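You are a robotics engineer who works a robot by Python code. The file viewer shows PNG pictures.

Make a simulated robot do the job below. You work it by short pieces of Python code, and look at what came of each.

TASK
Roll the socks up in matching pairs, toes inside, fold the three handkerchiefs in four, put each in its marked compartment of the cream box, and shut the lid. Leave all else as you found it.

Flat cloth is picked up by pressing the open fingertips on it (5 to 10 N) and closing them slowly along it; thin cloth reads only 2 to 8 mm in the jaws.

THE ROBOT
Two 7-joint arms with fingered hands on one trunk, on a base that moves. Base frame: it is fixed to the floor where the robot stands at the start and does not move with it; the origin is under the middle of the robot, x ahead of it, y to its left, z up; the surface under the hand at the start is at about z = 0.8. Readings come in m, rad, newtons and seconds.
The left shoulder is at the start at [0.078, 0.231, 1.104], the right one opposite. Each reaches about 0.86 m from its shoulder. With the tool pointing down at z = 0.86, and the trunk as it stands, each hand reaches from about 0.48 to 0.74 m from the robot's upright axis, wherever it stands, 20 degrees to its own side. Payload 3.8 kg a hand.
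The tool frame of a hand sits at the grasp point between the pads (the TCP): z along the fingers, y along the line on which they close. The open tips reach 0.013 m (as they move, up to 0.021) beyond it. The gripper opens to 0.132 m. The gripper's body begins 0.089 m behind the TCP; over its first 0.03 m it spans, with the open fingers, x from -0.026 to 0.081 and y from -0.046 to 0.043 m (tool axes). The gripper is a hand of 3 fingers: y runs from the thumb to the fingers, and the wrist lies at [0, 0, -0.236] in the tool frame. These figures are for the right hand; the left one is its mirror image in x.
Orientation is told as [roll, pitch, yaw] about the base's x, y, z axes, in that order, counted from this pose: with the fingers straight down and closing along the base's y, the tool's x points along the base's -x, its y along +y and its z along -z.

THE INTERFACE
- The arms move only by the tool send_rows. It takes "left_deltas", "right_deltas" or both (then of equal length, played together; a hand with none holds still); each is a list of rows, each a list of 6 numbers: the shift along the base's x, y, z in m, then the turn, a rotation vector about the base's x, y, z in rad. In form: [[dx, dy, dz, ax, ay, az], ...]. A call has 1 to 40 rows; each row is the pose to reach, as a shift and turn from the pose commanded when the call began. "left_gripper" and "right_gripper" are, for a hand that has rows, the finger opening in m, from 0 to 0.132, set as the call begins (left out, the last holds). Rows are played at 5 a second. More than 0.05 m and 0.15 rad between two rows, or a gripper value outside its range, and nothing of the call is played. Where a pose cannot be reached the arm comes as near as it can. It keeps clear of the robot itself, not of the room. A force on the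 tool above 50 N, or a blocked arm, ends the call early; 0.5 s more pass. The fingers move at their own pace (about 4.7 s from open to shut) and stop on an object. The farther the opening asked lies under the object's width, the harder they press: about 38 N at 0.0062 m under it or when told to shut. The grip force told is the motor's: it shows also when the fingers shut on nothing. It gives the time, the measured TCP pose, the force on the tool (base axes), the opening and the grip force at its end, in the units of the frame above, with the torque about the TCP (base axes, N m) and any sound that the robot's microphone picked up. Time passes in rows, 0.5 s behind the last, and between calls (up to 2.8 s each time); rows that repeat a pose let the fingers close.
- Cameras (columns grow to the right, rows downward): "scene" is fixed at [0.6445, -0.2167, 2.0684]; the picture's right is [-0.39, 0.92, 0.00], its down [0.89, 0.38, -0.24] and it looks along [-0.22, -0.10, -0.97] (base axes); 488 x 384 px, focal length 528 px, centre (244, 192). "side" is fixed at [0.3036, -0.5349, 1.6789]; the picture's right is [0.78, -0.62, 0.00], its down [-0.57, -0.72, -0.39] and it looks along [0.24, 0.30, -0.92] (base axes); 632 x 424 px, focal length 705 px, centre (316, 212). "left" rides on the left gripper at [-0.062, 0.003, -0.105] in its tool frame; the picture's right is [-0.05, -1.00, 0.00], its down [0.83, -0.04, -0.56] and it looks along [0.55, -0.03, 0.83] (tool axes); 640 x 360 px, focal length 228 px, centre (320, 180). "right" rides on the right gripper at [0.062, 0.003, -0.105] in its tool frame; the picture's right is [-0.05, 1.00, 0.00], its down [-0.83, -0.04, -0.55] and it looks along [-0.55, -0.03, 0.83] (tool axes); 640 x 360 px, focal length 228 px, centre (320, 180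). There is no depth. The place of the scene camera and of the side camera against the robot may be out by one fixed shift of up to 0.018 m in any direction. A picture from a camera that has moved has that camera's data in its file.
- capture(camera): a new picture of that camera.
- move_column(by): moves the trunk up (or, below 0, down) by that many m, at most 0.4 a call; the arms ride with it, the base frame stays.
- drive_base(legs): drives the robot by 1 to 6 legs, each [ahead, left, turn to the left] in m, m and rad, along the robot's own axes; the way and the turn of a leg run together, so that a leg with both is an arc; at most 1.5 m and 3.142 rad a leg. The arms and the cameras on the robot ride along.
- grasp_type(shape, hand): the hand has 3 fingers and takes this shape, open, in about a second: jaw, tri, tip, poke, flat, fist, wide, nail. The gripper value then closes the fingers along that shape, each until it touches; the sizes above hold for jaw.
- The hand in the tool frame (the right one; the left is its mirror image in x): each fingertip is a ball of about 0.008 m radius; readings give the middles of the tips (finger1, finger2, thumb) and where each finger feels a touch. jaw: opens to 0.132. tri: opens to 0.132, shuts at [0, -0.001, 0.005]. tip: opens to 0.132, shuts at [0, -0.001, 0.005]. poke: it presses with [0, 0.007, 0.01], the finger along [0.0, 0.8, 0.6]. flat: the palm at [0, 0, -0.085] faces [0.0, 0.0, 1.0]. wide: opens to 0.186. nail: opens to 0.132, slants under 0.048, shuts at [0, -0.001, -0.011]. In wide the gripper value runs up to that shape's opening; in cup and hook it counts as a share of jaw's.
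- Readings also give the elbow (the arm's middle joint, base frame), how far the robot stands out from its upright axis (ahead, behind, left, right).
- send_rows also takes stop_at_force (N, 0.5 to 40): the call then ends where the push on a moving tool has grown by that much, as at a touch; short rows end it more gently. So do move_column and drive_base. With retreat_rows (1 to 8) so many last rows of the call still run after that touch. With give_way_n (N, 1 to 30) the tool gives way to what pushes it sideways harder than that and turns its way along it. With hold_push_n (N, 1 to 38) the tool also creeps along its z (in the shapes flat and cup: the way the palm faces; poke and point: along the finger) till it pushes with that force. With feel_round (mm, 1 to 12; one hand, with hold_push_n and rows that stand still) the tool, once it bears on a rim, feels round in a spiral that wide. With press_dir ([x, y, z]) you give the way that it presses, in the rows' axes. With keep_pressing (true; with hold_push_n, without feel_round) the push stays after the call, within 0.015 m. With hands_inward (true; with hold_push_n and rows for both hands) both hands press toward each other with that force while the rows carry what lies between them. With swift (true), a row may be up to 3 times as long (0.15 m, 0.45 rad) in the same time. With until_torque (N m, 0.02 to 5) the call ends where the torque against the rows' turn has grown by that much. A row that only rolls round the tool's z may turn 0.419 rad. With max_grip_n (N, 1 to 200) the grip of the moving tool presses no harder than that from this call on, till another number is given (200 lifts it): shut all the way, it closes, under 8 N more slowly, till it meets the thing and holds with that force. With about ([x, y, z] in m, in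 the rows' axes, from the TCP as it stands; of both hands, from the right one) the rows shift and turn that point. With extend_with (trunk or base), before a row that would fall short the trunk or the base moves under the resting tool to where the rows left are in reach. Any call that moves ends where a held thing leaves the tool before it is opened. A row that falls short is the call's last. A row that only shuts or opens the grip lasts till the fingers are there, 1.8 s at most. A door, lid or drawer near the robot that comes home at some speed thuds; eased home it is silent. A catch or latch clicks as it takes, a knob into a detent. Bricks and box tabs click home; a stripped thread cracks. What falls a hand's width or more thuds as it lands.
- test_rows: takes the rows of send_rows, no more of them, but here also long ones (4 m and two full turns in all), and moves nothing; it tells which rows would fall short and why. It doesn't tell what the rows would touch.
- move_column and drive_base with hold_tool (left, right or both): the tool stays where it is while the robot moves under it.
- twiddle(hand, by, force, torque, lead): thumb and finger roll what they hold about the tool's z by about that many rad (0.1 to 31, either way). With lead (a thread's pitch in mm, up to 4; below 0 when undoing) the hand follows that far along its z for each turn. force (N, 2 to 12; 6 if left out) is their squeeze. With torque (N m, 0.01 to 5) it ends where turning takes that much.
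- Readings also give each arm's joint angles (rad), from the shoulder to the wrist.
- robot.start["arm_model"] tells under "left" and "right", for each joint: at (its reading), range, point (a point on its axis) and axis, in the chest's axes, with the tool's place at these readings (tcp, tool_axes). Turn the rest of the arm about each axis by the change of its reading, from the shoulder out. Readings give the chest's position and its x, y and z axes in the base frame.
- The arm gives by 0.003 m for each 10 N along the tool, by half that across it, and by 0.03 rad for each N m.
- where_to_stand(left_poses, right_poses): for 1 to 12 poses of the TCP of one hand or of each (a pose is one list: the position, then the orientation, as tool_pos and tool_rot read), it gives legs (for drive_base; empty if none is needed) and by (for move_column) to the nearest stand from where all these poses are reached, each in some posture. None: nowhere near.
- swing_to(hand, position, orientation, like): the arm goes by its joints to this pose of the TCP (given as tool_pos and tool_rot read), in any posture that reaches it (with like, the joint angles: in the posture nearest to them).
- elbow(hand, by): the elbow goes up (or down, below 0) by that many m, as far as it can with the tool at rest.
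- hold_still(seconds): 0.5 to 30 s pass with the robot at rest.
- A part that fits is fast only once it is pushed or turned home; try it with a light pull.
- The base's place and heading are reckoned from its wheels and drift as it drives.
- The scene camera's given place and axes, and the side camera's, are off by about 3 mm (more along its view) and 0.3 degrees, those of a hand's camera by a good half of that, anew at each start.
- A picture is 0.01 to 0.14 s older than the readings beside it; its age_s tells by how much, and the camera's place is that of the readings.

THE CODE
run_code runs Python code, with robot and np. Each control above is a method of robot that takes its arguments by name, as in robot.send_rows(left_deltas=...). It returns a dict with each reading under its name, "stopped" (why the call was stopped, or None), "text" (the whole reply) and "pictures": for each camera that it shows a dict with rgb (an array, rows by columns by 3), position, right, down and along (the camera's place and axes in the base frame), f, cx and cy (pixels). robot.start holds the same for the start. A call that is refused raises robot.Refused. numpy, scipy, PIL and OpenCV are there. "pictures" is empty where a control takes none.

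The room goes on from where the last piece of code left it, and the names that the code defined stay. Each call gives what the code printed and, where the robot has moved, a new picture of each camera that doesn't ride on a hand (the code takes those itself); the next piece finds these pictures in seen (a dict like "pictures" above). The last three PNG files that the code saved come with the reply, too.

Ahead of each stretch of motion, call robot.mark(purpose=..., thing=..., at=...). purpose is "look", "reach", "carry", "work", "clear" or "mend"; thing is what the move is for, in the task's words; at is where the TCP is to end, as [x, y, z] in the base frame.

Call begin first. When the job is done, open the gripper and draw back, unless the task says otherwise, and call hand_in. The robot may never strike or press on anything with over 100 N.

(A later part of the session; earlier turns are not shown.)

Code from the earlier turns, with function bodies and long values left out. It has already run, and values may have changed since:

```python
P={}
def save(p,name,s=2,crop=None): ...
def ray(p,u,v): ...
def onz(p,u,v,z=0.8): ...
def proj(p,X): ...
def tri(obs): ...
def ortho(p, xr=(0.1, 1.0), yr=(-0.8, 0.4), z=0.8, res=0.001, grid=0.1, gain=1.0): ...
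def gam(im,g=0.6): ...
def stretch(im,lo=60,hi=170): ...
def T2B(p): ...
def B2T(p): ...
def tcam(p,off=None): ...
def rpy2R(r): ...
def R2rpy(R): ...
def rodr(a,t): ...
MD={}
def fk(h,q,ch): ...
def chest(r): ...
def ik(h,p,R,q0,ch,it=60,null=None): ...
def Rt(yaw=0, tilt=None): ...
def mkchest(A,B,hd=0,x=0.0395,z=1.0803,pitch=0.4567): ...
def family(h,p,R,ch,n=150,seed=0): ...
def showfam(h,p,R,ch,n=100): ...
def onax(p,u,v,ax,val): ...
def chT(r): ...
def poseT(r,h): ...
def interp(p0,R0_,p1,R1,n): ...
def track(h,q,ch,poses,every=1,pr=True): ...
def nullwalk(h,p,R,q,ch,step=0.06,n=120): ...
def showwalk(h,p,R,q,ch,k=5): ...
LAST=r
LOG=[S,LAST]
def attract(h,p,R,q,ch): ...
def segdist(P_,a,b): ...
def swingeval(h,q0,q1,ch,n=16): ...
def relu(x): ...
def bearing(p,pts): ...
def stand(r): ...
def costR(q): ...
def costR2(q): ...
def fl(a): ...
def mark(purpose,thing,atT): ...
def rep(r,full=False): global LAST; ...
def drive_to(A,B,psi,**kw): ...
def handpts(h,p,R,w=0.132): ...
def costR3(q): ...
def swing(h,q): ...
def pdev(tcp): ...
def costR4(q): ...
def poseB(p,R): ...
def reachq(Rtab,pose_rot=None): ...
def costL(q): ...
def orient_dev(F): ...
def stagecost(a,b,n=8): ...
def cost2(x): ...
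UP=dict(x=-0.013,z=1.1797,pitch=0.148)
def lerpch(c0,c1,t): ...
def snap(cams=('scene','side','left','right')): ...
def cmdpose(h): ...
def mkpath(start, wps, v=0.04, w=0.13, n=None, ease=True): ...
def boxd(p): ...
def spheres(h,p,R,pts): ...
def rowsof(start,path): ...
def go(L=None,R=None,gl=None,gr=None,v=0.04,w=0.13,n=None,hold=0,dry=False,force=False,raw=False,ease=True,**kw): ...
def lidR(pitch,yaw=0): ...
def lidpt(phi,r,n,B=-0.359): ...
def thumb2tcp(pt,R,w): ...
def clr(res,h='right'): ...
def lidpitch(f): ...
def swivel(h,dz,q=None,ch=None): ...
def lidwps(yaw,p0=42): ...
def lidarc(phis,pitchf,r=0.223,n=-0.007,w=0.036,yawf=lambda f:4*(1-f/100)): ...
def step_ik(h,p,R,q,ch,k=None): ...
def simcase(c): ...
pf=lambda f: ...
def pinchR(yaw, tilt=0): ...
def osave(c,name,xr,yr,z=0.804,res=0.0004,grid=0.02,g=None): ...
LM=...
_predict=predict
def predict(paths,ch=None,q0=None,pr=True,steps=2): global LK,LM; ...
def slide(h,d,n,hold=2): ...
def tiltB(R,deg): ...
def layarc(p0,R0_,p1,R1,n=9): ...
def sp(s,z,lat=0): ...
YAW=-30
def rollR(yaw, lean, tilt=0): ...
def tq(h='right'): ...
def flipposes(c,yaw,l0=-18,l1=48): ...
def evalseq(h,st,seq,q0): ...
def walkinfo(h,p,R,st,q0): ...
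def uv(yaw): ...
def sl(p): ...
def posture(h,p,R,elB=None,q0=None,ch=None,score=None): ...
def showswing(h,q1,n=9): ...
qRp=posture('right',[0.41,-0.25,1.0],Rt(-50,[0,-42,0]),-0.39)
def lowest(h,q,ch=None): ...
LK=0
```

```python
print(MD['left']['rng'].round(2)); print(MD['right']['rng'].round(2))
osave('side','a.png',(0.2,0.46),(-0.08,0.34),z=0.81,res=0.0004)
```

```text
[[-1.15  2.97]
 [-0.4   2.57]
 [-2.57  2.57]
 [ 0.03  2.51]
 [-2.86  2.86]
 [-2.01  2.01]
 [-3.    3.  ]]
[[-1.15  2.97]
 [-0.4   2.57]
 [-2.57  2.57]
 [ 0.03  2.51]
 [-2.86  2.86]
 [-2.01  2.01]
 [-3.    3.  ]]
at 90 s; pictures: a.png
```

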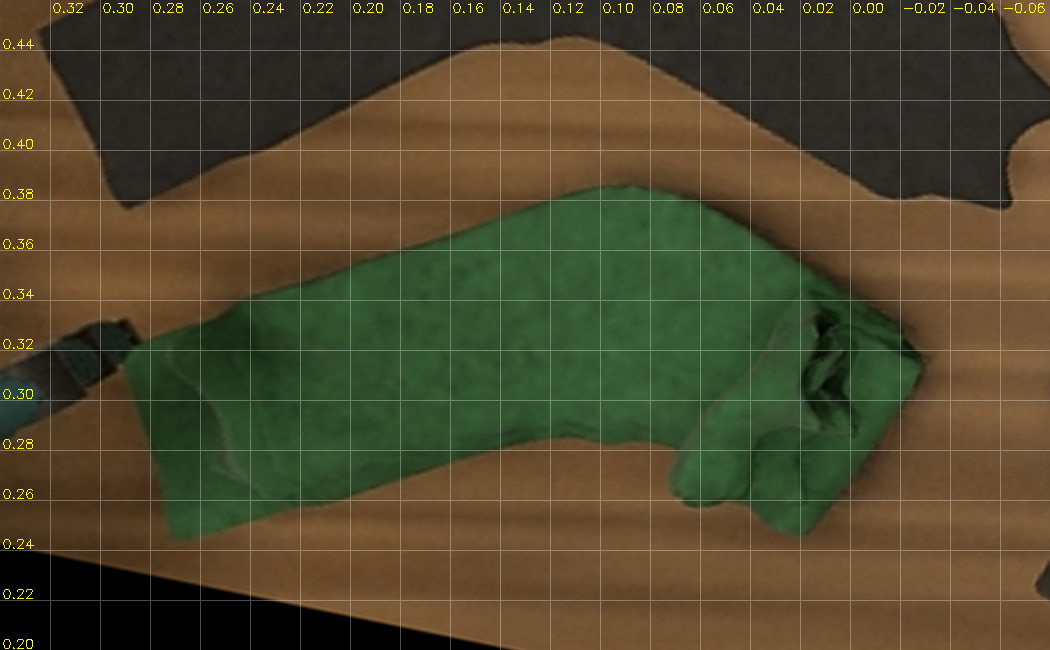

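```python
ch=chT(LAST);q0=np.array(LAST['left_joint angles'])
for (p,R) in [(sp(0.09,0.88,0.005),rollR(-30,0)),(sp(0.09,0.88,0.005),rollR(-30,0,15)),(sp(0.10,0.90,0.005),rollR(-20,10,20))]:
    w=nullwalk('left',p,R,np.array([0.9,0.2,-0.2,1.4,0.2,-1.6,0.5]),ch,step=0.1,n=60)
    print(p.round(3),len(w))
    for q,pts in w[::2]:
        tcp,el,wr,dev,sink,F=swingeval('left',q0,q,ch,12)
        print('  sw %.0f'%lowest('left',q),q.round(2),pts[3].round(3),'dev %.3f sink %.3f elBmax %.3f'%(dev,sink,el[:,1].max()))
```

```text
[ 0.289 -0.001  0.88 ] 0
[ 0.289 -0.001  0.88 ] 42
  sw 165 [ 2.32  0.39 -2.54  1.8   2.24 -0.21  2.1 ] [0.114 0.124 1.364] dev 0.497 sink 0.022 elBmax 0.124
  sw 162 [ 2.3   0.43 -2.5   1.8   2.1  -0.25  2.21] [0.117 0.137 1.361] dev 0.490 sink 0.016 elBmax 0.137
  sw 157 [ 2.26  0.47 -2.44  1.81  1.96 -0.31  2.31] [0.12  0.153 1.355] dev 0.481 sink 0.009 elBmax 0.153
  sw 152 [ 2.21  0.53 -2.37  1.81  1.83 -0.39  2.39] [0.123 0.173 1.345] dev 0.468 sink 0.000 elBmax 0.173
  sw 145 [ 2.15  0.59 -2.27  1.81  1.72 -0.48  2.44] [0.127 0.196 1.332] dev 0.452 sink 0.000 elBmax 0.196
  sw 138 [ 2.07  0.65 -2.16  1.81  1.63 -0.58  2.46] [0.129 0.218 1.314] dev 0.435 sink 0.000 elBmax 0.218
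  sw 131 [ 1.99  0.7  -2.05  1.82  1.56 -0.69  2.46] [0.13  0.239 1.294] dev 0.417 sink 0.000 elBmax 0.239
  sw 123 [ 1.9   0.74 -1.93  1.82  1.49 -0.79  2.46] [0.131 0.257 1.271] dev 0.399 sink 0.000 elBmax 0.257
  sw 116 [ 1.8   0.77 -1.8   1.82  1.43 -0.89  2.44] [0.13  0.272 1.247] dev 0.381 sink 0.000 elBmax 0.272
  sw 109 [ 1.7   0.78 -1.67  1.82  1.38 -1.    2.42] [0.128 0.284 1.221] dev 0.363 sink 0.000 elBmax 0.284
  sw 102 [ 1.6   0.79 -1.54  1.82  1.33 -1.09  2.4 ] [0.124 0.293 1.195] dev 0.346 sink 0.000 elBmax 0.293
  sw 95 [ 1.5   0.78 -1.41  1.82  1.27 -1.19  2.37] [0.12  0.299 1.167] dev 0.327 sink 0.000 elBmax 0.299
  sw 88 [ 1.4   0.76 -1.29  1.82  1.22 -1.29  2.33] [0.115 0.302 1.139] dev 0.305 sink 0.000 elBmax 0.302
  sw 81 [ 1.31  0.72 -1.16  1.82  1.16 -1.39  2.29] [0.109 0.301 1.111] dev 0.281 sink 0.000 elBmax 0.301
  sw 74 [ 1.22  0.68 -1.04  1.82  1.1  -1.48  2.24] [0.102 0.296 1.083] dev 0.256 sink 0.000 elBmax 0.296
  sw 67 [ 1.13  0.62 -0.93  1.81  1.02 -1.57  2.19] [0.095 0.288 1.056] dev 0.229 sink 0.000 elBmax 0.288
  sw 59 [ 1.06  0.56 -0.82  1.81  0.95 -1.67  2.13] [0.086 0.276 1.029] dev 0.203 sink 0.000 elBmax 0.276
  sw 51 [ 0.99  0.49 -0.71  1.81  0.86 -1.75  2.06] [0.077 0.261 1.005] dev 0.177 sink 0.000 elBmax 0.261
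  sw 44 [ 0.93  0.41 -0.62  1.8   0.77 -1.83  1.99] [0.067 0.243 0.983] dev 0.153 sink 0.000 elBmax 0.243
  sw 36 [ 0.88  0.32 -0.53  1.8   0.67 -1.9   1.9 ] [0.058 0.222 0.964] dev 0.130 sink 0.000 elBmax 0.222
  sw 29 [ 0.84  0.24 -0.44  1.8   0.56 -1.96  1.81] [0.048 0.199 0.949] dev 0.109 sink 0.000 elBmax 0.199
[0.294 0.008 0.9  ] 47
  sw 161 [ 2.31  0.54 -2.54  1.87  2.31 -0.09  2.13] [0.109 0.171 1.373] dev 0.485 sink 0.010 elBmax 0.171
  sw 159 [ 2.3   0.56 -2.52  1.87  2.17 -0.11  2.26] [0.109 0.177 1.371] dev 0.483 sink 0.008 elBmax 0.177
  sw 157 [ 2.28  0.58 -2.49  1.87  2.02 -0.14  2.39] [0.11  0.185 1.367] dev 0.480 sink 0.004 elBmax 0.185
  sw 154 [ 2.26  0.62 -2.45  1.88  1.88 -0.18  2.5 ] [0.111 0.197 1.362] dev 0.473 sink 0.000 elBmax 0.197
  sw 149 [ 2.21  0.67 -2.38  1.88  1.75 -0.25  2.58] [0.113 0.216 1.352] dev 0.463 sink 0.000 elBmax 0.216
  sw 142 [ 2.14  0.73 -2.28  1.88  1.65 -0.35  2.63] [0.113 0.238 1.338] dev 0.447 sink 0.000 elBmax 0.238
  sw 135 [ 2.06  0.79 -2.16  1.88  1.57 -0.45  2.64] [0.114 0.26  1.319] dev 0.430 sink 0.000 elBmax 0.260
  sw 128 [ 1.97  0.84 -2.04  1.89  1.51 -0.56  2.63] [0.113 0.28  1.298] dev 0.413 sink 0.000 elBmax 0.280
  sw 122 [ 1.88  0.88 -1.91  1.89  1.46 -0.66  2.62] [0.112 0.297 1.275] dev 0.396 sink 0.000 elBmax 0.297
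  sw 115 [ 1.78  0.9  -1.78  1.89  1.42 -0.76  2.6 ] [0.109 0.311 1.251] dev 0.379 sink 0.000 elBmax 0.311
  sw 108 [ 1.67  0.91 -1.65  1.89  1.38 -0.85  2.57] [0.107 0.322 1.226] dev 0.362 sink 0.000 elBmax 0.322
  sw 102 [ 1.57  0.91 -1.51  1.89  1.34 -0.95  2.55] [0.103 0.33  1.2  ] dev 0.345 sink 0.000 elBmax 0.330
  sw 96 [ 1.47  0.9  -1.38  1.89  1.3  -1.04  2.52] [0.099 0.334 1.174] dev 0.329 sink 0.000 elBmax 0.334
  sw 89 [ 1.37  0.88 -1.25  1.89  1.25 -1.14  2.49] [0.095 0.336 1.146] dev 0.309 sink 0.000 elBmax 0.336
  sw 82 [ 1.27  0.84 -1.12  1.89  1.21 -1.23  2.45] [0.09  0.335 1.119] dev 0.287 sink 0.000 elBmax 0.335
  sw 75 [ 1.18  0.8  -0.99  1.88  1.16 -1.33  2.41] [0.084 0.33  1.09 ] dev 0.262 sink 0.000 elBmax 0.330
  sw 68 [ 1.09  0.74 -0.87  1.88  1.1  -1.43  2.36] [0.077 0.322 1.062] dev 0.237 sink 0.000 elBmax 0.322
  sw 60 [ 1.02  0.67 -0.76  1.88  1.03 -1.52  2.31] [0.071 0.31  1.035] dev 0.210 sink 0.000 elBmax 0.310
  sw 53 [ 0.95  0.59 -0.65  1.87  0.96 -1.62  2.25] [0.063 0.294 1.009] dev 0.184 sink 0.000 elBmax 0.294
  sw 45 [ 0.89  0.5  -0.55  1.87  0.88 -1.71  2.18] [0.056 0.274 0.986] dev 0.160 sink 0.000 elBmax 0.274
  sw 37 [ 0.84  0.41 -0.46  1.87  0.8  -1.79  2.1 ] [0.048 0.252 0.966] dev 0.136 sink 0.000 elBmax 0.252
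  sw 30 [ 0.8   0.31 -0.37  1.87  0.7  -1.86  2.02] [0.04  0.227 0.949] dev 0.114 sink 0.000 elBmax 0.227
  sw 22 [ 0.77  0.22 -0.29  1.86  0.6  -1.93  1.93] [0.033 0.201 0.936] dev 0.094 sink 0.000 elBmax 0.201
  sw 15 [ 0.75  0.12 -0.21  1.86  0.49 -1.98  1.83] [0.026 0.174 0.926] dev 0.075 sink 0.000 elBmax 0.174
at 90 s; pictures: none, as the robot has not moved
```

```python
def bestrange(h,p,R,ch=None):
    ch=chT(LAST) if ch is None else ch
    for q0 in ([1.1,0.6,-0.9,1.5,1.0,-1.6,2.0],[0.9,0.3,-0.5,1.5,0.6,-1.8,1.8],[0.9,0.3,-0.5,1.5,0.6,-1.8,0.3]):
        w=nullwalk(h,np.array(p,float),R,np.array(q0),ch,step=0.05,n=80)
        if w: break
    if not w: return 'none'
    S=np.array([lowest(h,q,ch) for q,_ in w]);out=[]
    for s in (0,15,30,45,60):
        i=np.abs(S-s).argmin()
        if abs(S[i]-s)<4: out.append('%d:B%.2f q6%.2f q7%.1f'%(s,w[i][1][3][1],w[i][0][5],w[i][0][6]))
    return ' | '.join(out)
for nm,p,R in [('pre-25',sp(0.09,0.82,0.005),rollR(-30,-25)),('pre-12',sp(0.09,0.82,0.005),rollR(-30,-12)),('0',sp(0.1,0.825,0.005),rollR(-30,0)),('+10',sp(0.11,0.83,0.005),rollR(-30,10)),
    ('top',sp(0.13,0.865,0.005),rollR(-20,20)),('end',[0.325,0.07,0.83],rollR(-5,45)),('end2',[0.325,0.03,0.83],rollR(17,45)),('pre2',[0.325,-0.03,0.82],rollR(17,-20))]:
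    print(nm,bestrange('left',p,R))
```

```text
pre-25 60:B0.18 q6-1.94 q72.2
pre-12 45:B0.19 q6-1.95 q72.0 | 60:B0.21 q6-1.82 q72.1
0 30:B0.18 q6-1.98 q71.7 | 45:B0.21 q6-1.88 q71.9 | 60:B0.23 q6-1.73 q72.0
+10 30:B0.19 q6-1.95 q71.7 | 45:B0.23 q6-1.81 q71.8 | 60:B0.25 q6-1.67 q71.9
top 30:B0.22 q6-1.93 q71.8 | 45:B0.25 q6-1.80 q71.9 | 60:B0.28 q6-1.63 q72.0
end 0:B0.19 q6-1.93 q71.6 | 15:B0.22 q6-1.82 q71.7 | 30:B0.26 q6-1.68 q71.7 | 45:B0.29 q6-1.54 q71.8 | 60:B0.32 q6-1.38 q71.8
end2 0:B0.17 q6-1.72 q72.0 | 15:B0.21 q6-1.58 q72.1 | 30:B0.27 q6-1.41 q72.2 | 45:B0.30 q6-1.24 q72.3 | 60:B0.34 q6-1.04 q72.3
pre2 0:B0.03 q6-1.97 q72.2 | 15:B0.05 q6-1.98 q72.4 | 30:B0.07 q6-1.97 q72.5 | 45:B0.08 q6-1.92 q72.6 | 60:B0.09 q6-1.85 q72.7
at 90 s; pictures: none, as the robot has not moved
```

```python
def qswiv(h,p,R,s,ch):
    for q0 in ([1.1,0.6,-0.9,1.5,1.0,-1.6,2.0],[0.9,0.3,-0.5,1.5,0.6,-1.8,1.8],[0.9,0.3,-0.5,1.5,0.6,-1.8,0.3]):
        w=nullwalk(h,np.array(p,float),R,np.array(q0),ch,step=0.03,n=130)
        if w: break
    if not w: return None
    S=np.array([lowest(h,q,ch) for q,_ in w]);i=np.abs(S-s).argmin()
    return w[i][0]
wps=[(sp(0.11,0.83,0.005),rollR(-30,10)),(sp(0.125,0.865,0.005),rollR(-20,20)),(np.array([0.32,0.06,0.83]),rollR(-5,45)),(np.array([0.32,0.07,0.88]),rollR(-5,30)),(np.array([0.32,0.0,0.82]),rollR(-5,-12)),(np.array([0.32,0.02,0.87]),rollR(5,20)),(np.array([0.32,0.06,0.83]),rollR(17,45))]
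st0=(sp(0.09,0.82,0.005),rollR(-30,-12))
path=mkpath(st0,wps)
for st in [(-0.172,-0.09,5.3),(-0.21,-0.09,5.3),(-0.21,-0.12,5.3),(-0.24,-0.09,5.3)]:
    ch=mkchest(*st,**UP)
    for s in (15,30,45):
        q=qswiv('left',*st0,s,ch)
        if q is None: print(st,s,'none');continue
        ok,res=_predict({'left':path},ch,{'left':q},False,2)
        Q=np.array([o[0] for o in res['left']]);E=np.array([o[2][3] for o in res['left']])
        print(st,s,'sw0 %.0f'%lowest('left',q,ch),'ok',ok,'q6min %.2f q4min %.2f elB %.3f..%.3f err %.3f'%(Q[:,5].min(),Q[:,3].min(),E[:,1].min(),E[:,1].max(),max(o[1] for o in res['left'])))
```

```text
(-0.172, -0.09, 5.3) 15 sw0 41 ok True q6min -1.97 q4min 1.22 elB 0.147..0.235 err 0.000
(-0.172, -0.09, 5.3) 30 sw0 41 ok True q6min -1.97 q4min 1.22 elB 0.147..0.235 err 0.000
(-0.172, -0.09, 5.3) 45 sw0 45 ok True q6min -1.94 q4min 1.22 elB 0.156..0.250 err 0.000
(-0.21, -0.09, 5.3) 15 sw0 15 ok True q6min -1.99 q4min 0.97 elB 0.106..0.193 err 0.000
(-0.21, -0.09, 5.3) 30 sw0 29 ok True q6min -1.98 q4min 0.97 elB 0.108..0.195 err 0.000
(-0.21, -0.09, 5.3) 45 sw0 45 ok True q6min -1.86 q4min 0.97 elB 0.134..0.238 err 0.000
(-0.21, -0.12, 5.3) 15 sw0 23 ok True q6min -1.99 q4min 0.93 elB 0.102..0.185 err 0.000
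(-0.21, -0.12, 5.3) 30 sw0 30 ok True q6min -1.99 q4min 0.93 elB 0.102..0.185 err 0.000
(-0.21, -0.12, 5.3) 45 sw0 45 ok True q6min -1.88 q4min 0.93 elB 0.128..0.221 err 0.000
(-0.24, -0.09, 5.3) 15 sw0 15 ok True q6min -1.95 q4min 0.69 elB 0.072..0.172 err 0.000
(-0.24, -0.09, 5.3) 30 sw0 30 ok True q6min -1.89 q4min 0.69 elB 0.092..0.195 err 0.000
(-0.24, -0.09, 5.3) 45 sw0 45 ok True q6min -1.80 q4min 0.68 elB 0.109..0.228 err 0.000
at 90 s; pictures: none, as the robot has not moved
```

```python
q0=np.array(LAST['left_joint angles'])
for st in [(-0.172,-0.09,5.3),(-0.23,-0.09,5.3),(-0.25,-0.09,5.3)]:
    ch=mkchest(*st,**UP)
    p,R=fk('left',q0,ch)[:2]
    pth=mkpath((p,R),[(sp(0.1,0.88,0.005),rollR(-20,0,15)),st0]+wps)
    ok,res=_predict({'left':pth},ch,{'left':q0},False,2)
    print(st,ok,[ (round(lowest('left',o[0],ch)),round(o[1],3),o[0][1].round(2),o[0][5].round(2)) for o in res['left'][::4]])
# elbow route at the present stand
ch=chT(LAST)
for X in [((0.34,0.2,0.90),Rt(15,[0,-32,0])),((0.36,0.15,0.90),Rt(0,[0,-30,0])),((0.33,0.12,0.90),Rt(0,[0,-32,0]))]:
    pth=mkpath(cmdpose('left'),[X]);ok,res=_predict({'left':pth},ch,None,False,2);q1=res['left'][-1][0]
    q2=swivel('left',-0.06,q1)
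    print(X[0],ok,'sw %.0f -> %.0f'%(lowest('left',q1),lowest('left',q2)),q2.round(2),fk('left',q1,ch)[2][3].round(3),fk('left',q2,ch)[2][3].round(3))
    for Y in [(sp(0.1,0.88,0.005),rollR(-30,0,25)),(sp(0.12,0.88,0.005),rollR(-20,10,25)),(sp(0.1,0.87,0.005),Rt(-30,[0,-25,0])),(sp(0.1,0.87,0.005),Rt(-30,[15,-25,0]))]:
        pth=mkpath(X,[Y]);ok,res=_predict({'left':pth},ch,{'left':q2},False,2);q3=res['left'][-1][0]
        print('     ',ok,'sw %.0f'%lowest('left',q3),q3.round(2))
```

```text
(-0.172, -0.09, 5.3) False [(-31, np.float64(0.0), np.float64(-0.23), np.float64(-1.97)), (-24, np.float64(0.01), np.float64(-0.38), np.float64(-1.99)), (-18, np.float64(0.008), np.float64(-0.38), np.float64(-1.99)), (-26, np.float64(0.019), np.float64(-0.38), np.float64(-1.99)), (-69, np.float64(0.016), np.float64(-0.38), np.float64(-1.99)), (-80, np.float64(0.0), np.float64(-0.38), np.float64(-1.96)), (-118, np.float64(0.025), np.float64(-0.38), np.float64(-1.18)), (-119, np.float64(0.038), np.float64(-0.38), np.float64(-1.17)), (-117, np.float64(0.0), np.float64(-0.33), np.float64(-1.39))]
(-0.23, -0.09, 5.3) True [(-31, np.float64(0.0), np.float64(-0.22), np.float64(-1.97)), (-27, np.float64(0.0), np.float64(-0.38), np.float64(-1.93)), (-19, np.float64(0.0), np.float64(-0.36), np.float64(-1.9)), (-19, np.float64(0.0), np.float64(-0.25), np.float64(-1.93)), (-46, np.float64(0.0), np.float64(-0.2), np.float64(-1.96)), (-54, np.float64(0.0), np.float64(-0.19), np.float64(-1.99)), (-41, np.float64(0.0), np.float64(-0.38), np.float64(-1.8)), (-34, np.float64(0.0), np.float64(-0.38), np.float64(-1.8)), (-45, np.float64(0.0), np.float64(-0.33), np.float64(-1.92))]
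(-0.25, -0.09, 5.3) True [(-31, np.float64(0.0), np.float64(-0.22), np.float64(-1.96)), (-29, np.float64(0.0), np.float64(-0.38), np.float64(-1.9)), (-21, np.float64(0.0), np.float64(-0.36), np.float64(-1.84)), (-21, np.float64(0.0), np.float64(-0.23), np.float64(-1.86)), (-31, np.float64(0.0), np.float64(-0.06), np.float64(-1.89)), (-34, np.float64(0.0), np.float64(-0.03), np.float64(-1.94)), (-24, np.float64(0.0), np.float64(-0.22), np.float64(-1.8)), (-23, np.float64(0.0), np.float64(-0.26), np.float64(-1.77)), (-36, np.float64(0.0), np.float64(-0.22), np.float64(-1.88))]
(0.34, 0.2, 0.9) True sw -33 -> -2 [ 0.63  0.04  0.22  1.93  0.04 -1.84  1.72] [0.016 0.043 0.942] [-0.007  0.166  0.903]
      True sw 4 [ 0.63 -0.04 -0.17  1.92  0.18 -1.94  1.42]
      True sw -2 [ 0.64 -0.08 -0.01  1.88  0.23 -1.94  1.51]
      True sw 9 [ 0.63 -0.03 -0.34  1.9  -0.03 -1.94  1.47]
      True sw 6 [ 0.66 -0.14 -0.41  1.78 -0.38 -1.99  1.38]
(0.36, 0.15, 0.9) True sw -30 -> -2 [ 0.7  -0.01  0.12  1.84 -0.03 -1.84  1.55] [0.016 0.036 0.945] [0.011 0.144 0.914]
      True sw -1 [ 0.62 -0.11 -0.12  1.92  0.11 -1.95  1.34]
      True sw -7 [ 0.64 -0.15  0.04  1.88  0.15 -1.95  1.44]
      True sw 4 [ 0.61 -0.09 -0.3   1.9  -0.1  -1.93  1.39]
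      True sw 6 [ 0.66 -0.15 -0.41  1.78 -0.38 -1.99  1.38]
(0.33, 0.12, 0.9) True sw -26 -> -2 [ 0.61 -0.05  0.02  1.98 -0.07 -1.85  1.6 ] [-0.019  0.034  0.922] [-0.015  0.132  0.898]
      True sw 0 [ 0.62 -0.09 -0.13  1.92  0.13 -1.95  1.36]
      True sw -6 [ 0.64 -0.13  0.02  1.88  0.17 -1.95  1.46]
      True sw 6 [ 0.62 -0.07 -0.31  1.9  -0.08 -1.93  1.42]
      True sw 6 [ 0.66 -0.15 -0.41  1.78 -0.38 -1.99  1.38]
at 90 s; pictures: scene, side
```

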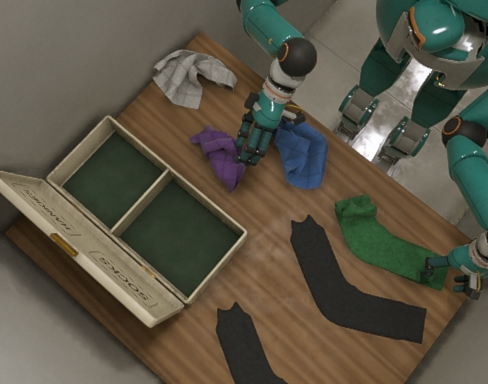

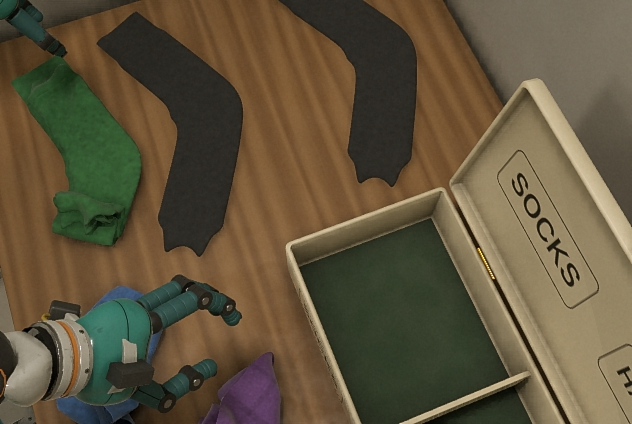

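```python
print('A0 range',min(stand(r)[0] for r in LOG),max(stand(r)[0] for r in LOG))
def f2tcp(F,R,w): return np.array(F)-R@np.array([0,w/2+0.008,0.005])
def thumbof(p,R,w): return np.array(p)+R@np.array([0,-w/2-0.009,0.004])
Rg=rollR(-27,-13);F0=sp(0.113,0.823,0.005);pg=f2tcp(F0,Rg,0.032);print(pg.round(4),sl(thumbof(pg,Rg,0.032)),thumbof(pg,Rg,0.032).round(4))
R2=rollR(-27,8);p2=f2tcp(sp(0.110,0.821,0.005),R2,0.007)
wps=[(p2,R2),(sp(0.118,0.862,0.005),rollR(-18,22)),(np.array([0.322,0.065,0.832]),rollR(-5,45)),(np.array([0.322,0.075,0.88]),rollR(-5,30)),(np.array([0.31,0.0,0.82]),rollR(-5,-12)),(np.array([0.31,0.02,0.87]),rollR(5,20)),(np.array([0.31,0.06,0.83]),rollR(17,45))]
q0=np.array(LAST['left_joint angles'])
for st in [(-0.235,-0.09,5.3),(-0.25,-0.09,5.3),(-0.25,-0.05,5.3),(-0.26,-0.09,5.3)]:
    ch=mkchest(*st,**UP)
    p,R=fk('left',q0,ch)[:2]
    pth=mkpath((p,R),[(pg+[0.0,0.02,0.06],rollR(-20,-5,8)),(pg,Rg)]+wps)
    ok,res=_predict({'left':pth},ch,{'left':q0},False,2)
    Q=np.array([o[0] for o in res['left']])
    print(st,ok,'err %.4f'%max(o[1] for o in res['left']));print(np.c_[[lowest('left',q,ch) for q in Q[::3]],Q[::3,[1,3,5]],[o[2][3] for o in res['left'][::3]]].round(2).T)
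```

```text
A0 range -0.1716538869963117 0.04649750987194529
[ 0.2897 -0.0025  0.8225] [0.0651 0.0075] [ 0.2791 -0.0234  0.813 ]
(-0.235, -0.09, 5.3) True err 0.0002
[[-3.033e+01 -2.955e+01 -2.257e+01 -2.022e+01 -2.650e+01 -4.287e+01
  -4.353e+01 -4.133e+01 -2.829e+01 -3.441e+01 -4.278e+01 -4.960e+01]
 [-2.200e-01 -3.600e-01 -3.800e-01 -3.600e-01 -2.400e-01 -1.300e-01
  -1.000e-01 -3.000e-01 -3.800e-01 -3.600e-01 -3.300e-01 -2.800e-01]
 [ 1.740e+00  1.640e+00  1.430e+00  1.140e+00  1.040e+00  8.700e-01
   9.400e-01  1.080e+00  9.000e-01  1.120e+00  1.280e+00  1.290e+00]
 [-1.970e+00 -1.950e+00 -1.960e+00 -1.860e+00 -1.970e+00 -1.930e+00
  -1.980e+00 -1.890e+00 -1.760e+00 -1.870e+00 -1.940e+00 -1.880e+00]
 [-1.000e-02 -2.000e-02 -2.000e-02 -1.000e-02  3.000e-02  5.000e-02
   6.000e-02  3.000e-02  1.000e-02  2.000e-02  2.000e-02  1.000e-02]
 [ 8.000e-02  3.000e-02  2.000e-02  2.000e-02  6.000e-02  9.000e-02
   1.000e-01  4.000e-02  1.000e-02  2.000e-02  4.000e-02  6.000e-02]
 [ 9.600e-01  9.700e-01  9.800e-01  9.900e-01  1.010e+00  1.040e+00
   1.040e+00  1.040e+00  1.020e+00  1.020e+00  1.010e+00  9.900e-01]]
(-0.25, -0.09, 5.3) True err 0.0001
[[-3.032e+01 -2.941e+01 -2.475e+01 -2.113e+01 -2.694e+01 -3.472e+01
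  -3.839e+01 -3.038e+01 -2.435e+01 -2.716e+01 -3.555e+01 -4.425e+01]
 [-2.200e-01 -3.400e-01 -3.800e-01 -3.600e-01 -2.300e-01 -8.000e-02
   2.000e-02 -1.500e-01 -2.900e-01 -3.000e-01 -2.700e-01 -2.400e-01]
 [ 1.740e+00  1.600e+00  1.370e+00  1.050e+00  9.300e-01  7.800e-01
   6.900e-01  9.500e-01  8.400e-01  9.400e-01  1.130e+00  1.220e+00]
 [-1.970e+00 -1.940e+00 -1.920e+00 -1.800e+00 -1.890e+00 -1.890e+00
  -1.850e+00 -1.910e+00 -1.760e+00 -1.800e+00 -1.910e+00 -1.860e+00]
 [-2.000e-02 -3.000e-02 -2.000e-02 -1.000e-02  2.000e-02  4.000e-02
   5.000e-02  4.000e-02  1.000e-02  1.000e-02  1.000e-02  0.000e+00]
 [ 8.000e-02  3.000e-02  2.000e-02  2.000e-02  6.000e-02  1.000e-01
   1.400e-01  8.000e-02  3.000e-02  3.000e-02  5.000e-02  7.000e-02]
 [ 9.600e-01  9.800e-01  9.900e-01  1.000e+00  1.030e+00  1.050e+00
   1.050e+00  1.040e+00  1.030e+00  1.030e+00  1.020e+00  9.900e-01]]
(-0.25, -0.05, 5.3) True err 0.0001
[[-3.043e+01 -3.040e+01 -2.169e+01 -1.523e+01 -2.170e+01 -2.972e+01
  -3.543e+01 -2.708e+01 -2.004e+01 -2.214e+01 -3.143e+01 -4.076e+01]
 [-2.200e-01 -3.700e-01 -3.800e-01 -3.700e-01 -2.600e-01 -1.400e-01
  -2.000e-02 -1.600e-01 -2.900e-01 -3.100e-01 -2.900e-01 -2.800e-01]
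 [ 1.740e+00  1.630e+00  1.360e+00  9.300e-01  8.500e-01  8.000e-01
   6.600e-01  9.300e-01  7.300e-01  8.200e-01  1.100e+00  1.230e+00]
 [-1.960e+00 -1.930e+00 -1.920e+00 -1.770e+00 -1.830e+00 -1.880e+00
  -1.790e+00 -1.900e+00 -1.730e+00 -1.760e+00 -1.880e+00 -1.810e+00]
 [-2.000e-02 -3.000e-02 -2.000e-02 -1.000e-02  2.000e-02  4.000e-02
   4.000e-02  3.000e-02  2.000e-02  2.000e-02  1.000e-02 -1.000e-02]
 [ 1.200e-01  7.000e-02  6.000e-02  5.000e-02  8.000e-02  1.200e-01
   1.700e-01  1.200e-01  7.000e-02  7.000e-02  8.000e-02  1.000e-01]
 [ 9.600e-01  9.800e-01  9.900e-01  1.010e+00  1.030e+00  1.040e+00
   1.040e+00  1.040e+00  1.050e+00  1.040e+00  1.020e+00  9.800e-01]]
(-0.26, -0.09, 5.3) True err 0.0012
[[-3.032e+01 -2.927e+01 -2.569e+01 -2.266e+01 -2.840e+01 -3.612e+01
  -4.000e+01 -3.194e+01 -2.559e+01 -2.839e+01 -3.687e+01 -4.562e+01]
 [-2.100e-01 -3.300e-01 -3.800e-01 -3.500e-01 -2.100e-01 -4.000e-02
   7.000e-02 -1.200e-01 -2.700e-01 -2.900e-01 -2.500e-01 -2.200e-01]
 [ 1.730e+00  1.580e+00  1.320e+00  9.800e-01  8.400e-01  6.600e-01
   5.400e-01  8.700e-01  7.400e-01  8.500e-01  1.060e+00  1.150e+00]
 [-1.960e+00 -1.930e+00 -1.890e+00 -1.760e+00 -1.840e+00 -1.830e+00
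  -1.770e+00 -1.870e+00 -1.710e+00 -1.760e+00 -1.880e+00 -1.830e+00]
 [-3.000e-02 -3.000e-02 -3.000e-02 -2.000e-02  2.000e-02  4.000e-02
   5.000e-02  3.000e-02  1.000e-02  1.000e-02  1.000e-02 -0.000e+00]
 [ 8.000e-02  4.000e-02  2.000e-02  2.000e-02  6.000e-02  1.100e-01
   1.500e-01  9.000e-02  4.000e-02  3.000e-02  5.000e-02  7.000e-02]
 [ 9.600e-01  9.800e-01  1.000e+00  1.010e+00  1.040e+00  1.060e+00
   1.070e+00  1.050e+00  1.050e+00  1.040e+00  1.030e+00  1.000e+00]]
at 90 s; pictures: none, as the robot has not moved
```

```python
mark('reach','green socks (toe end of the roll)',pg)
X=(np.array([0.34,0.19,0.895]),Rt(12,[0,-32,0]))
r=go(L=[X],gl=0.032)
if r is not None:
    q2=swivel('left',-0.06);print(fk('left',q2,chT(LAST))[2][3].round(3))
    r=robot.elbow(hand='left',by=-0.045);rep(r);print('sw',lowest('left',np.array(LAST['left_joint angles'])))
```

```text
pred left 4 rows; err 0.000 wallL 0.067 wallR 0.574 back 0.529 table 0.129 box 0.375 atlim [np.int64(2)] el [0.01  0.039 0.939] q [ 0.8  -0.37  0.62  1.94 -0.36 -1.75  1.21]
   alt left elbow B range 0.052 0.076 end [0.005 0.061 0.926] ok True
t 91.4 stand [-0.172 -0.09   5.326] stopped: None
  L p [0.3407 0.1896 0.8947] z [ 0.53 -0.   -0.85] y [-0.18  0.98 -0.11] w 0.0303 gf 0.1 F [ 0.8 -0.5 -0.1] el [0.002 0.076 0.92 ] q [ 0.72 -0.25  0.46  1.93 -0.24 -1.79  1.36]
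  R p [ 0.4105 -0.2501  0.9997] z [ 0.67 -0.   -0.74] y [0.57 0.64 0.52] w 0.0411 gf 0.0 F [-1.1  0.3 -0.1] el [ 0.114 -0.455  1.005] q [ 0.86  0.65 -0.36  2.    0.44 -1.77  0.1 ]
   > left joints allow a turn about the tool's z of: [5.934, 0.0]
   > stops so far: 2
[-0.01   0.161  0.901]
t 92.3 stand [-0.172 -0.09   5.326] stopped: None
  L p [0.3405 0.1899 0.8949] z [ 0.53 -0.   -0.85] y [-0.18  0.98 -0.11] w 0.0313 gf 0.0 F [ 0.9 -0.6  0.3] el [-0.004  0.113  0.908] q [ 0.66 -0.13  0.34  1.93 -0.12 -1.81  1.5 ]
  R p [ 0.4105 -0.2503  0.9996] z [ 0.67 -0.   -0.74] y [0.57 0.64 0.51] w 0.0411 gf 0.1 F [-1.3  0.1 -0.1] el [ 0.114 -0.455  1.005] q [ 0.86  0.65 -0.36  2.    0.44 -1.77  0.1 ]
   > left hand out of reach, approached as far as the arm can: row 1
   > stops so far: 2
sw -13.71413603900481
at 92 s; pictures: scene, side
```

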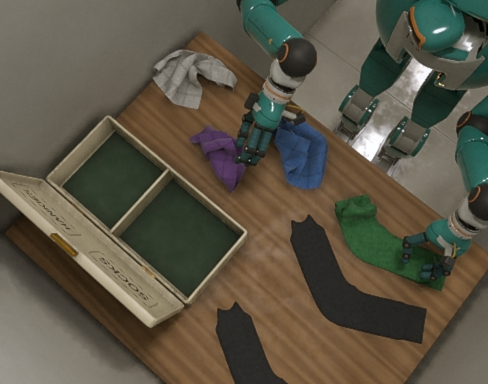

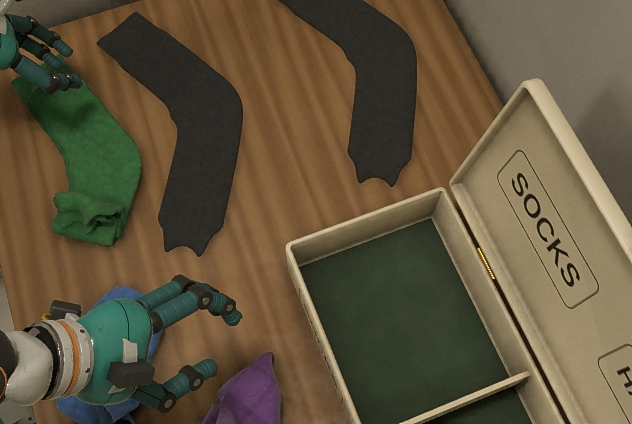

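```python
ch=chT(LAST)
def simpath(h,wps,LKv,ch=None,q0=None,st=None,v=0.04):
    global LK,LM
    LM,LK=0.27,LKv
    pth=mkpath(st or cmdpose(h),wps,v);ok,res=_predict({h:pth},ch,q0,False,2);LK=0.0
    return ok,res[h]
for Y in [(sp(0.14,0.89,0.005),rollR(-15,25,10)),(sp(0.14,0.89,0.005),rollR(-15,20,15)),(sp(0.14,0.88,0.005),rollR(-20,30,5)),(sp(0.12,0.89,0.005),rollR(-20,15,18))]:
    for k in (0,1):
        ok,o=simpath('left',[Y,(pg+[0,0,0.035],rollR(-27,-5))],k)
        print(k,ok,'err %.3f'%max(x[1] for x in o),[int(lowest('left',x[0])) for x in o],[float(x[0][5].round(2)) for x in o],'elB',max(x[2][3][1] for x in o).round(3))
```

```text
0 False err 0.046 [-14, -15, -25, -33, -34, -38, -38, -31, -26, -22, -19, -17] [-1.85, -1.93, -1.99, -1.99, -1.99, -1.99, -1.99, -1.99, -1.99, -1.99, -1.99, -1.99] elB 0.109
1 False err 0.046 [-14, -15, -25, -33, -34, -38, -38, -31, -26, -22, -19, -17] [-1.85, -1.93, -1.99, -1.99, -1.99, -1.99, -1.99, -1.99, -1.99, -1.99, -1.99, -1.99] elB 0.108
0 False err 0.034 [-14, -15, -16, -30, -31, -31, -27, -24, -21, -19, -17] [-1.85, -1.92, -1.98, -1.99, -1.99, -1.99, -1.99, -1.99, -1.99, -1.99, -1.99] elB 0.107
1 True err 0.000 [-14, -15, -15, 2, 6, 11, 19, 27, 36, 44, 51] [-1.85, -1.92, -1.98, -1.99, -1.99, -1.98, -1.98, -1.98, -1.97, -1.96, -1.93] elB 0.207
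0 True err 0.000 [-14, -14, -3, 6, 10, 12, 15, 18, 22, 28, 34, 40, 44] [-1.86, -1.94, -1.99, -1.99, -1.99, -1.99, -1.99, -1.99, -1.99, -1.99, -1.99, -1.99, -1.99] elB 0.204
1 True err 0.000 [-14, -15, -3, 6, 10, 14, 19, 25, 33, 40, 47, 53, 58] [-1.86, -1.94, -1.99, -1.99, -1.99, -1.97, -1.95, -1.91, -1.89, -1.87, -1.86, -1.87, -1.85] elB 0.231
0 False err 0.033 [-14, -14, -15, -27, -26, -25, -23, -20, -18, -17] [-1.84, -1.9, -1.96, -1.99, -1.99, -1.99, -1.99, -1.99, -1.99, -1.99] elB 0.106
1 False err 0.033 [-14, -14, -13, -27, -26, -25, -23, -20, -18, -17] [-1.84, -1.9, -1.96, -1.99, -1.99, -1.99, -1.99, -1.99, -1.99, -1.99] elB 0.105
at 92 s; pictures: scene, side
```

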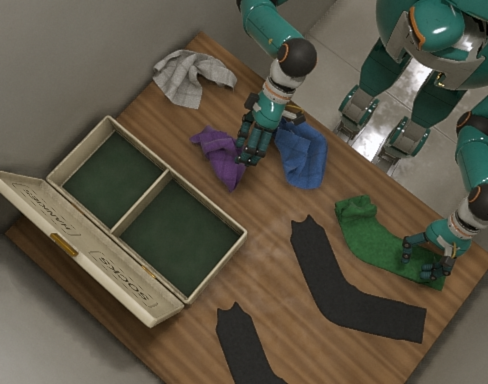

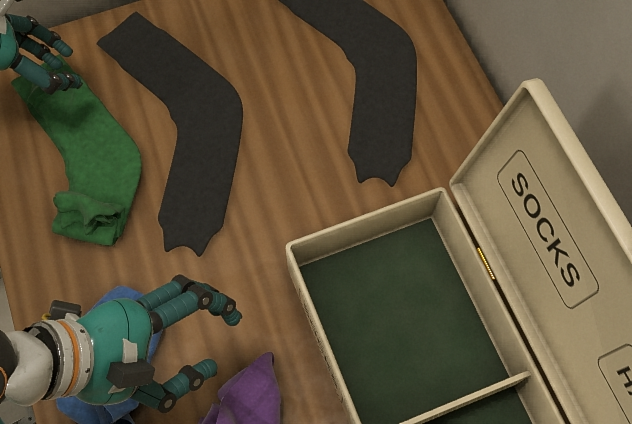

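```python
W=[(sp(0.15,0.88,0.005),rollR(-18,33,5)),(pg+[0,0,0.035],rollR(-27,-5))]
for k in (0,1):
    ok,o=simpath('left',W,k);print(k,ok,[int(lowest('left',x[0])) for x in o],'elB',max(x[2][3][1] for x in o).round(3))
res=go(L=W,dry=True,w=0.11)
```

```text
0 True [-14, -14, -7, 2, 7, 9, 11, 14, 18, 22, 28, 34, 40, 44] elB 0.203
1 True [-14, -15, -8, 2, 7, 10, 15, 20, 28, 35, 41, 48, 54, 59] elB 0.233
 pred left 16 rows; err 0.000 wallL 0.086 wallR 0.529 back 0.487 table 0.118 box 0.198 atlim [np.int64(6)] el [0.094 0.194 1.001] q [ 1.05  0.28 -0.68  1.52  0.75 -1.99  2.  ]
   alt left elbow B range 0.106 0.239 end [0.113 0.222 1.044] ok True
at 92 s; pictures: scene, side
```

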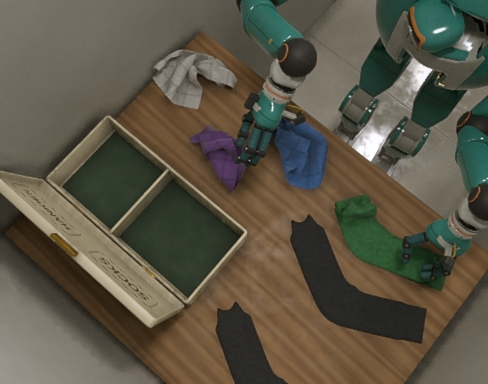

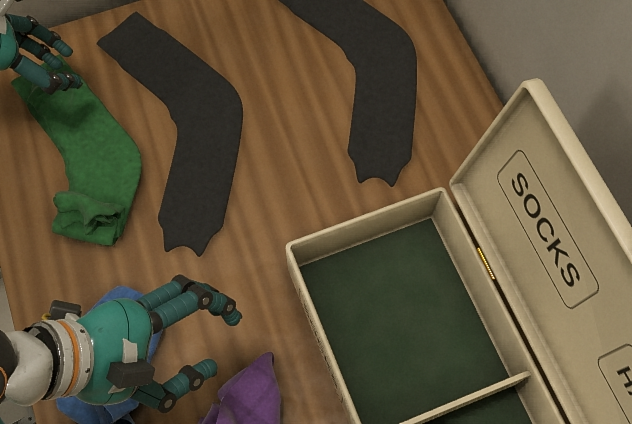

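```python
r=go(L=W,w=0.11)
print('sw',lowest('left',np.array(LAST['left_joint angles'])))
snap(['left','side']);save(P['left'],'a.png',2)
osave('left','b.png',(0.22,0.40),(-0.08,0.14),z=0.812,res=0.0003)
```

```text
pred left 16 rows; err 0.000 wallL 0.086 wallR 0.529 back 0.487 table 0.118 box 0.198 atlim [np.int64(6)] el [0.094 0.194 1.001] q [ 1.05  0.28 -0.68  1.52  0.75 -1.99  2.  ]
   alt left elbow B range 0.106 0.239 end [0.113 0.222 1.044] ok True
t 95.9 stand [-0.172 -0.09   5.326] stopped: None
  L p [ 0.2897 -0.0026  0.858 ] z [ 0.04  0.08 -1.  ] y [0.45 0.89 0.09] w 0.0313 gf 0.1 F [ 0.5 -0.   0.3] el [0.101 0.207 1.017] q [ 1.09  0.34 -0.77  1.52  0.84 -1.93  2.06]
  R p [ 0.4101 -0.2498  1.0001] z [ 0.67 -0.   -0.74] y [0.57 0.64 0.52] w 0.0411 gf 0.1 F [-1.2  0.2 -0.1] el [ 0.114 -0.455  1.005] q [ 0.86  0.65 -0.36  2.    0.44 -1.77  0.1 ]
   > left joints allow a turn about the tool's z of: [5.236, -1.047]
   > stops so far: 2
sw 50.91382523737318
at 96 s; pictures: scene, side, a.png, b.png
```

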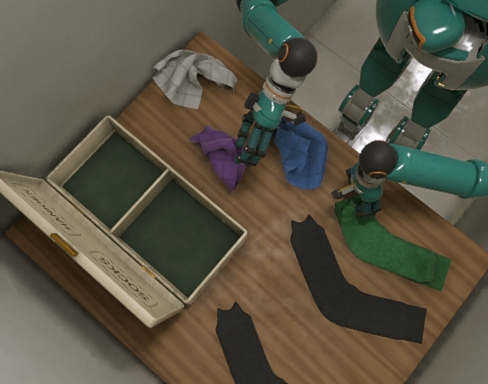

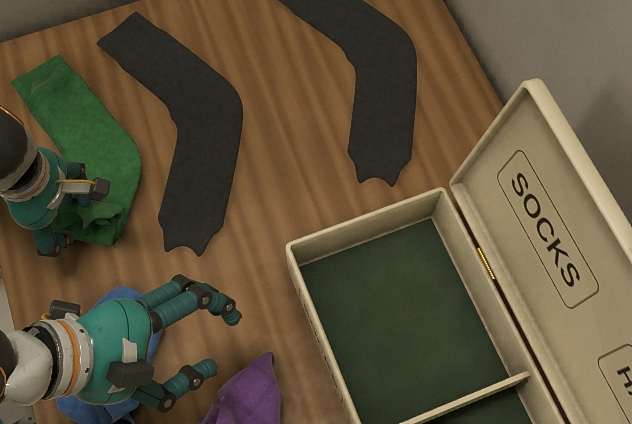

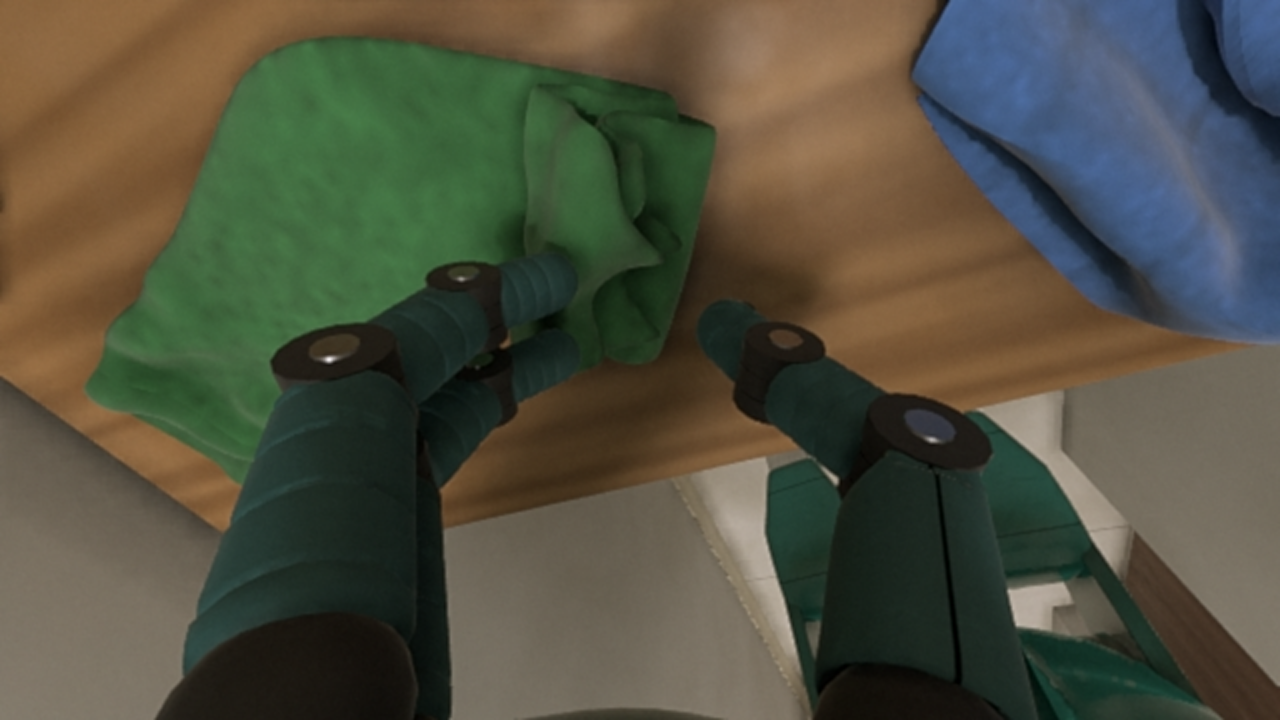

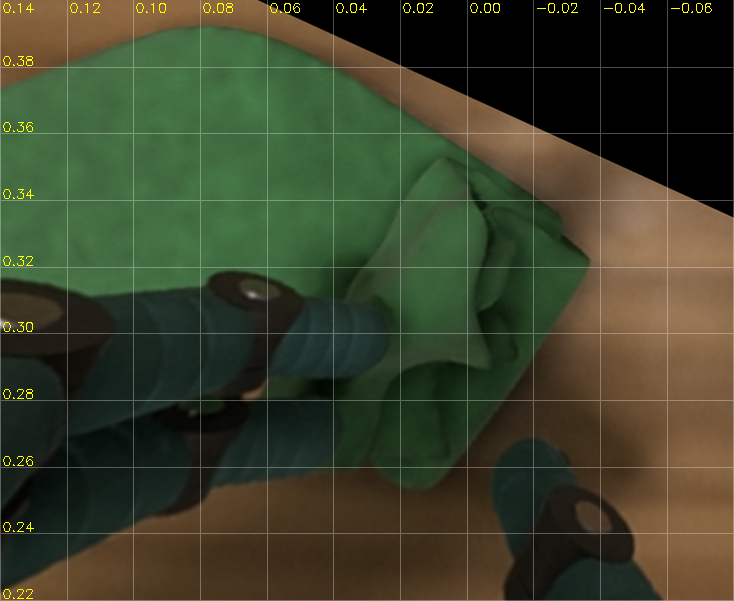

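```python
Rg=rollR(-30,-15);pg=f2tcp(sp(0.111,0.8245,0.009),Rg,0.0313);print(sl(thumbof(pg,Rg,0.0313)),thumbof(pg,Rg,0.0313))
r=go(L=[(pg,Rg)],v=0.015,w=0.06)
if r is not None:
    r=go(L=[],n=3,hold_push_n=3,max_grip_n=15);print(tq('left'));print([l for l in r['text'].split('\n') if 'left_fingertips' in l])
snap(['left','side']);save(P['left'],'a.png',2)
```

```text
[0.0641 0.009 ] [ 0.27983748 -0.02500188  0.81296497]
 pred left 4 rows; err 0.000 wallL 0.085 wallR 0.492 back 0.537 table 0.080 box 0.186 atlim [] el [0.101 0.191 1.011] q [ 1.1   0.29 -0.92  1.49  0.71 -1.9   2.07]
   alt left elbow B range 0.205 0.213 end [0.119 0.205 1.047] ok True
t 97.6 stand [-0.172 -0.09   5.326] stopped: None
  L p [ 0.2915 -0.0057  0.8242] z [ 0.13  0.23 -0.97] y [0.48 0.84 0.26] w 0.0313 gf 0.1 F [0.2 0.2 2.6] el [0.113 0.199 1.032] q [ 1.17  0.34 -1.02  1.48  0.82 -1.84  2.14]
  R p [ 0.41   -0.2496  1.0001] z [ 0.67 -0.   -0.74] y [0.57 0.64 0.52] w 0.0411 gf 0.0 F [-1.3  0.1 -0.2] el [ 0.114 -0.455  1.005] q [ 0.86  0.65 -0.35  2.    0.44 -1.77  0.1 ]
   > left_touch: [-, -, [-0.0056, -0.0282, 0.0146]]
   > left joints allow a turn about the tool's z of: [5.411, -1.047]
   > stops so far: 2
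 pred left 3 rows; err 0.000 wallL 0.091 wallR 0.491 back 0.544 table 0.081 box 0.186 atlim [] el [0.112 0.199 1.032] q [ 1.17  0.34 -1.02  1.48  0.82 -1.84  2.14]
   alt left elbow B range 0.202 0.204 end [0.12  0.204 1.049] ok True
t 98.3 stand [-0.172 -0.09   5.326] stopped: None
  L p [ 0.2914 -0.0056  0.8241] z [ 0.13  0.22 -0.97] y [0.48 0.84 0.26] w 0.0323 gf 0.1 F [ 0.2 -0.4  3.5] el [0.113 0.199 1.032] q [ 1.17  0.34 -1.02  1.49  0.82 -1.84  2.14]
  R p [ 0.41   -0.2497  0.9999] z [ 0.67 -0.   -0.74] y [0.57 0.64 0.52] w 0.0411 gf 0.0 F [-1.3  0.1  0. ] el [ 0.114 -0.455  1.005] q [ 0.86  0.65 -0.35  2.    0.44 -1.77  0.1 ]
   > left_mean force: [0.44, -0.12, 2.88]
   > left_touch: [-, -, [-0.0045, -0.029, 0.0139]]
   > right_mean force: [-1.22, 0.45, -0.01]
   > left joints allow a turn about the tool's z of: [5.411, -1.047]
   > stops so far: 2
[-0.04   0.11  -0.023]
['left_fingertips: [[-0.0125, 0.024, 0.0051], [0.0117, 0.0237, 0.0048], [-0.0001, -0.0247, 0.0033]]']
at 98 s; pictures: scene, side, a.png
```

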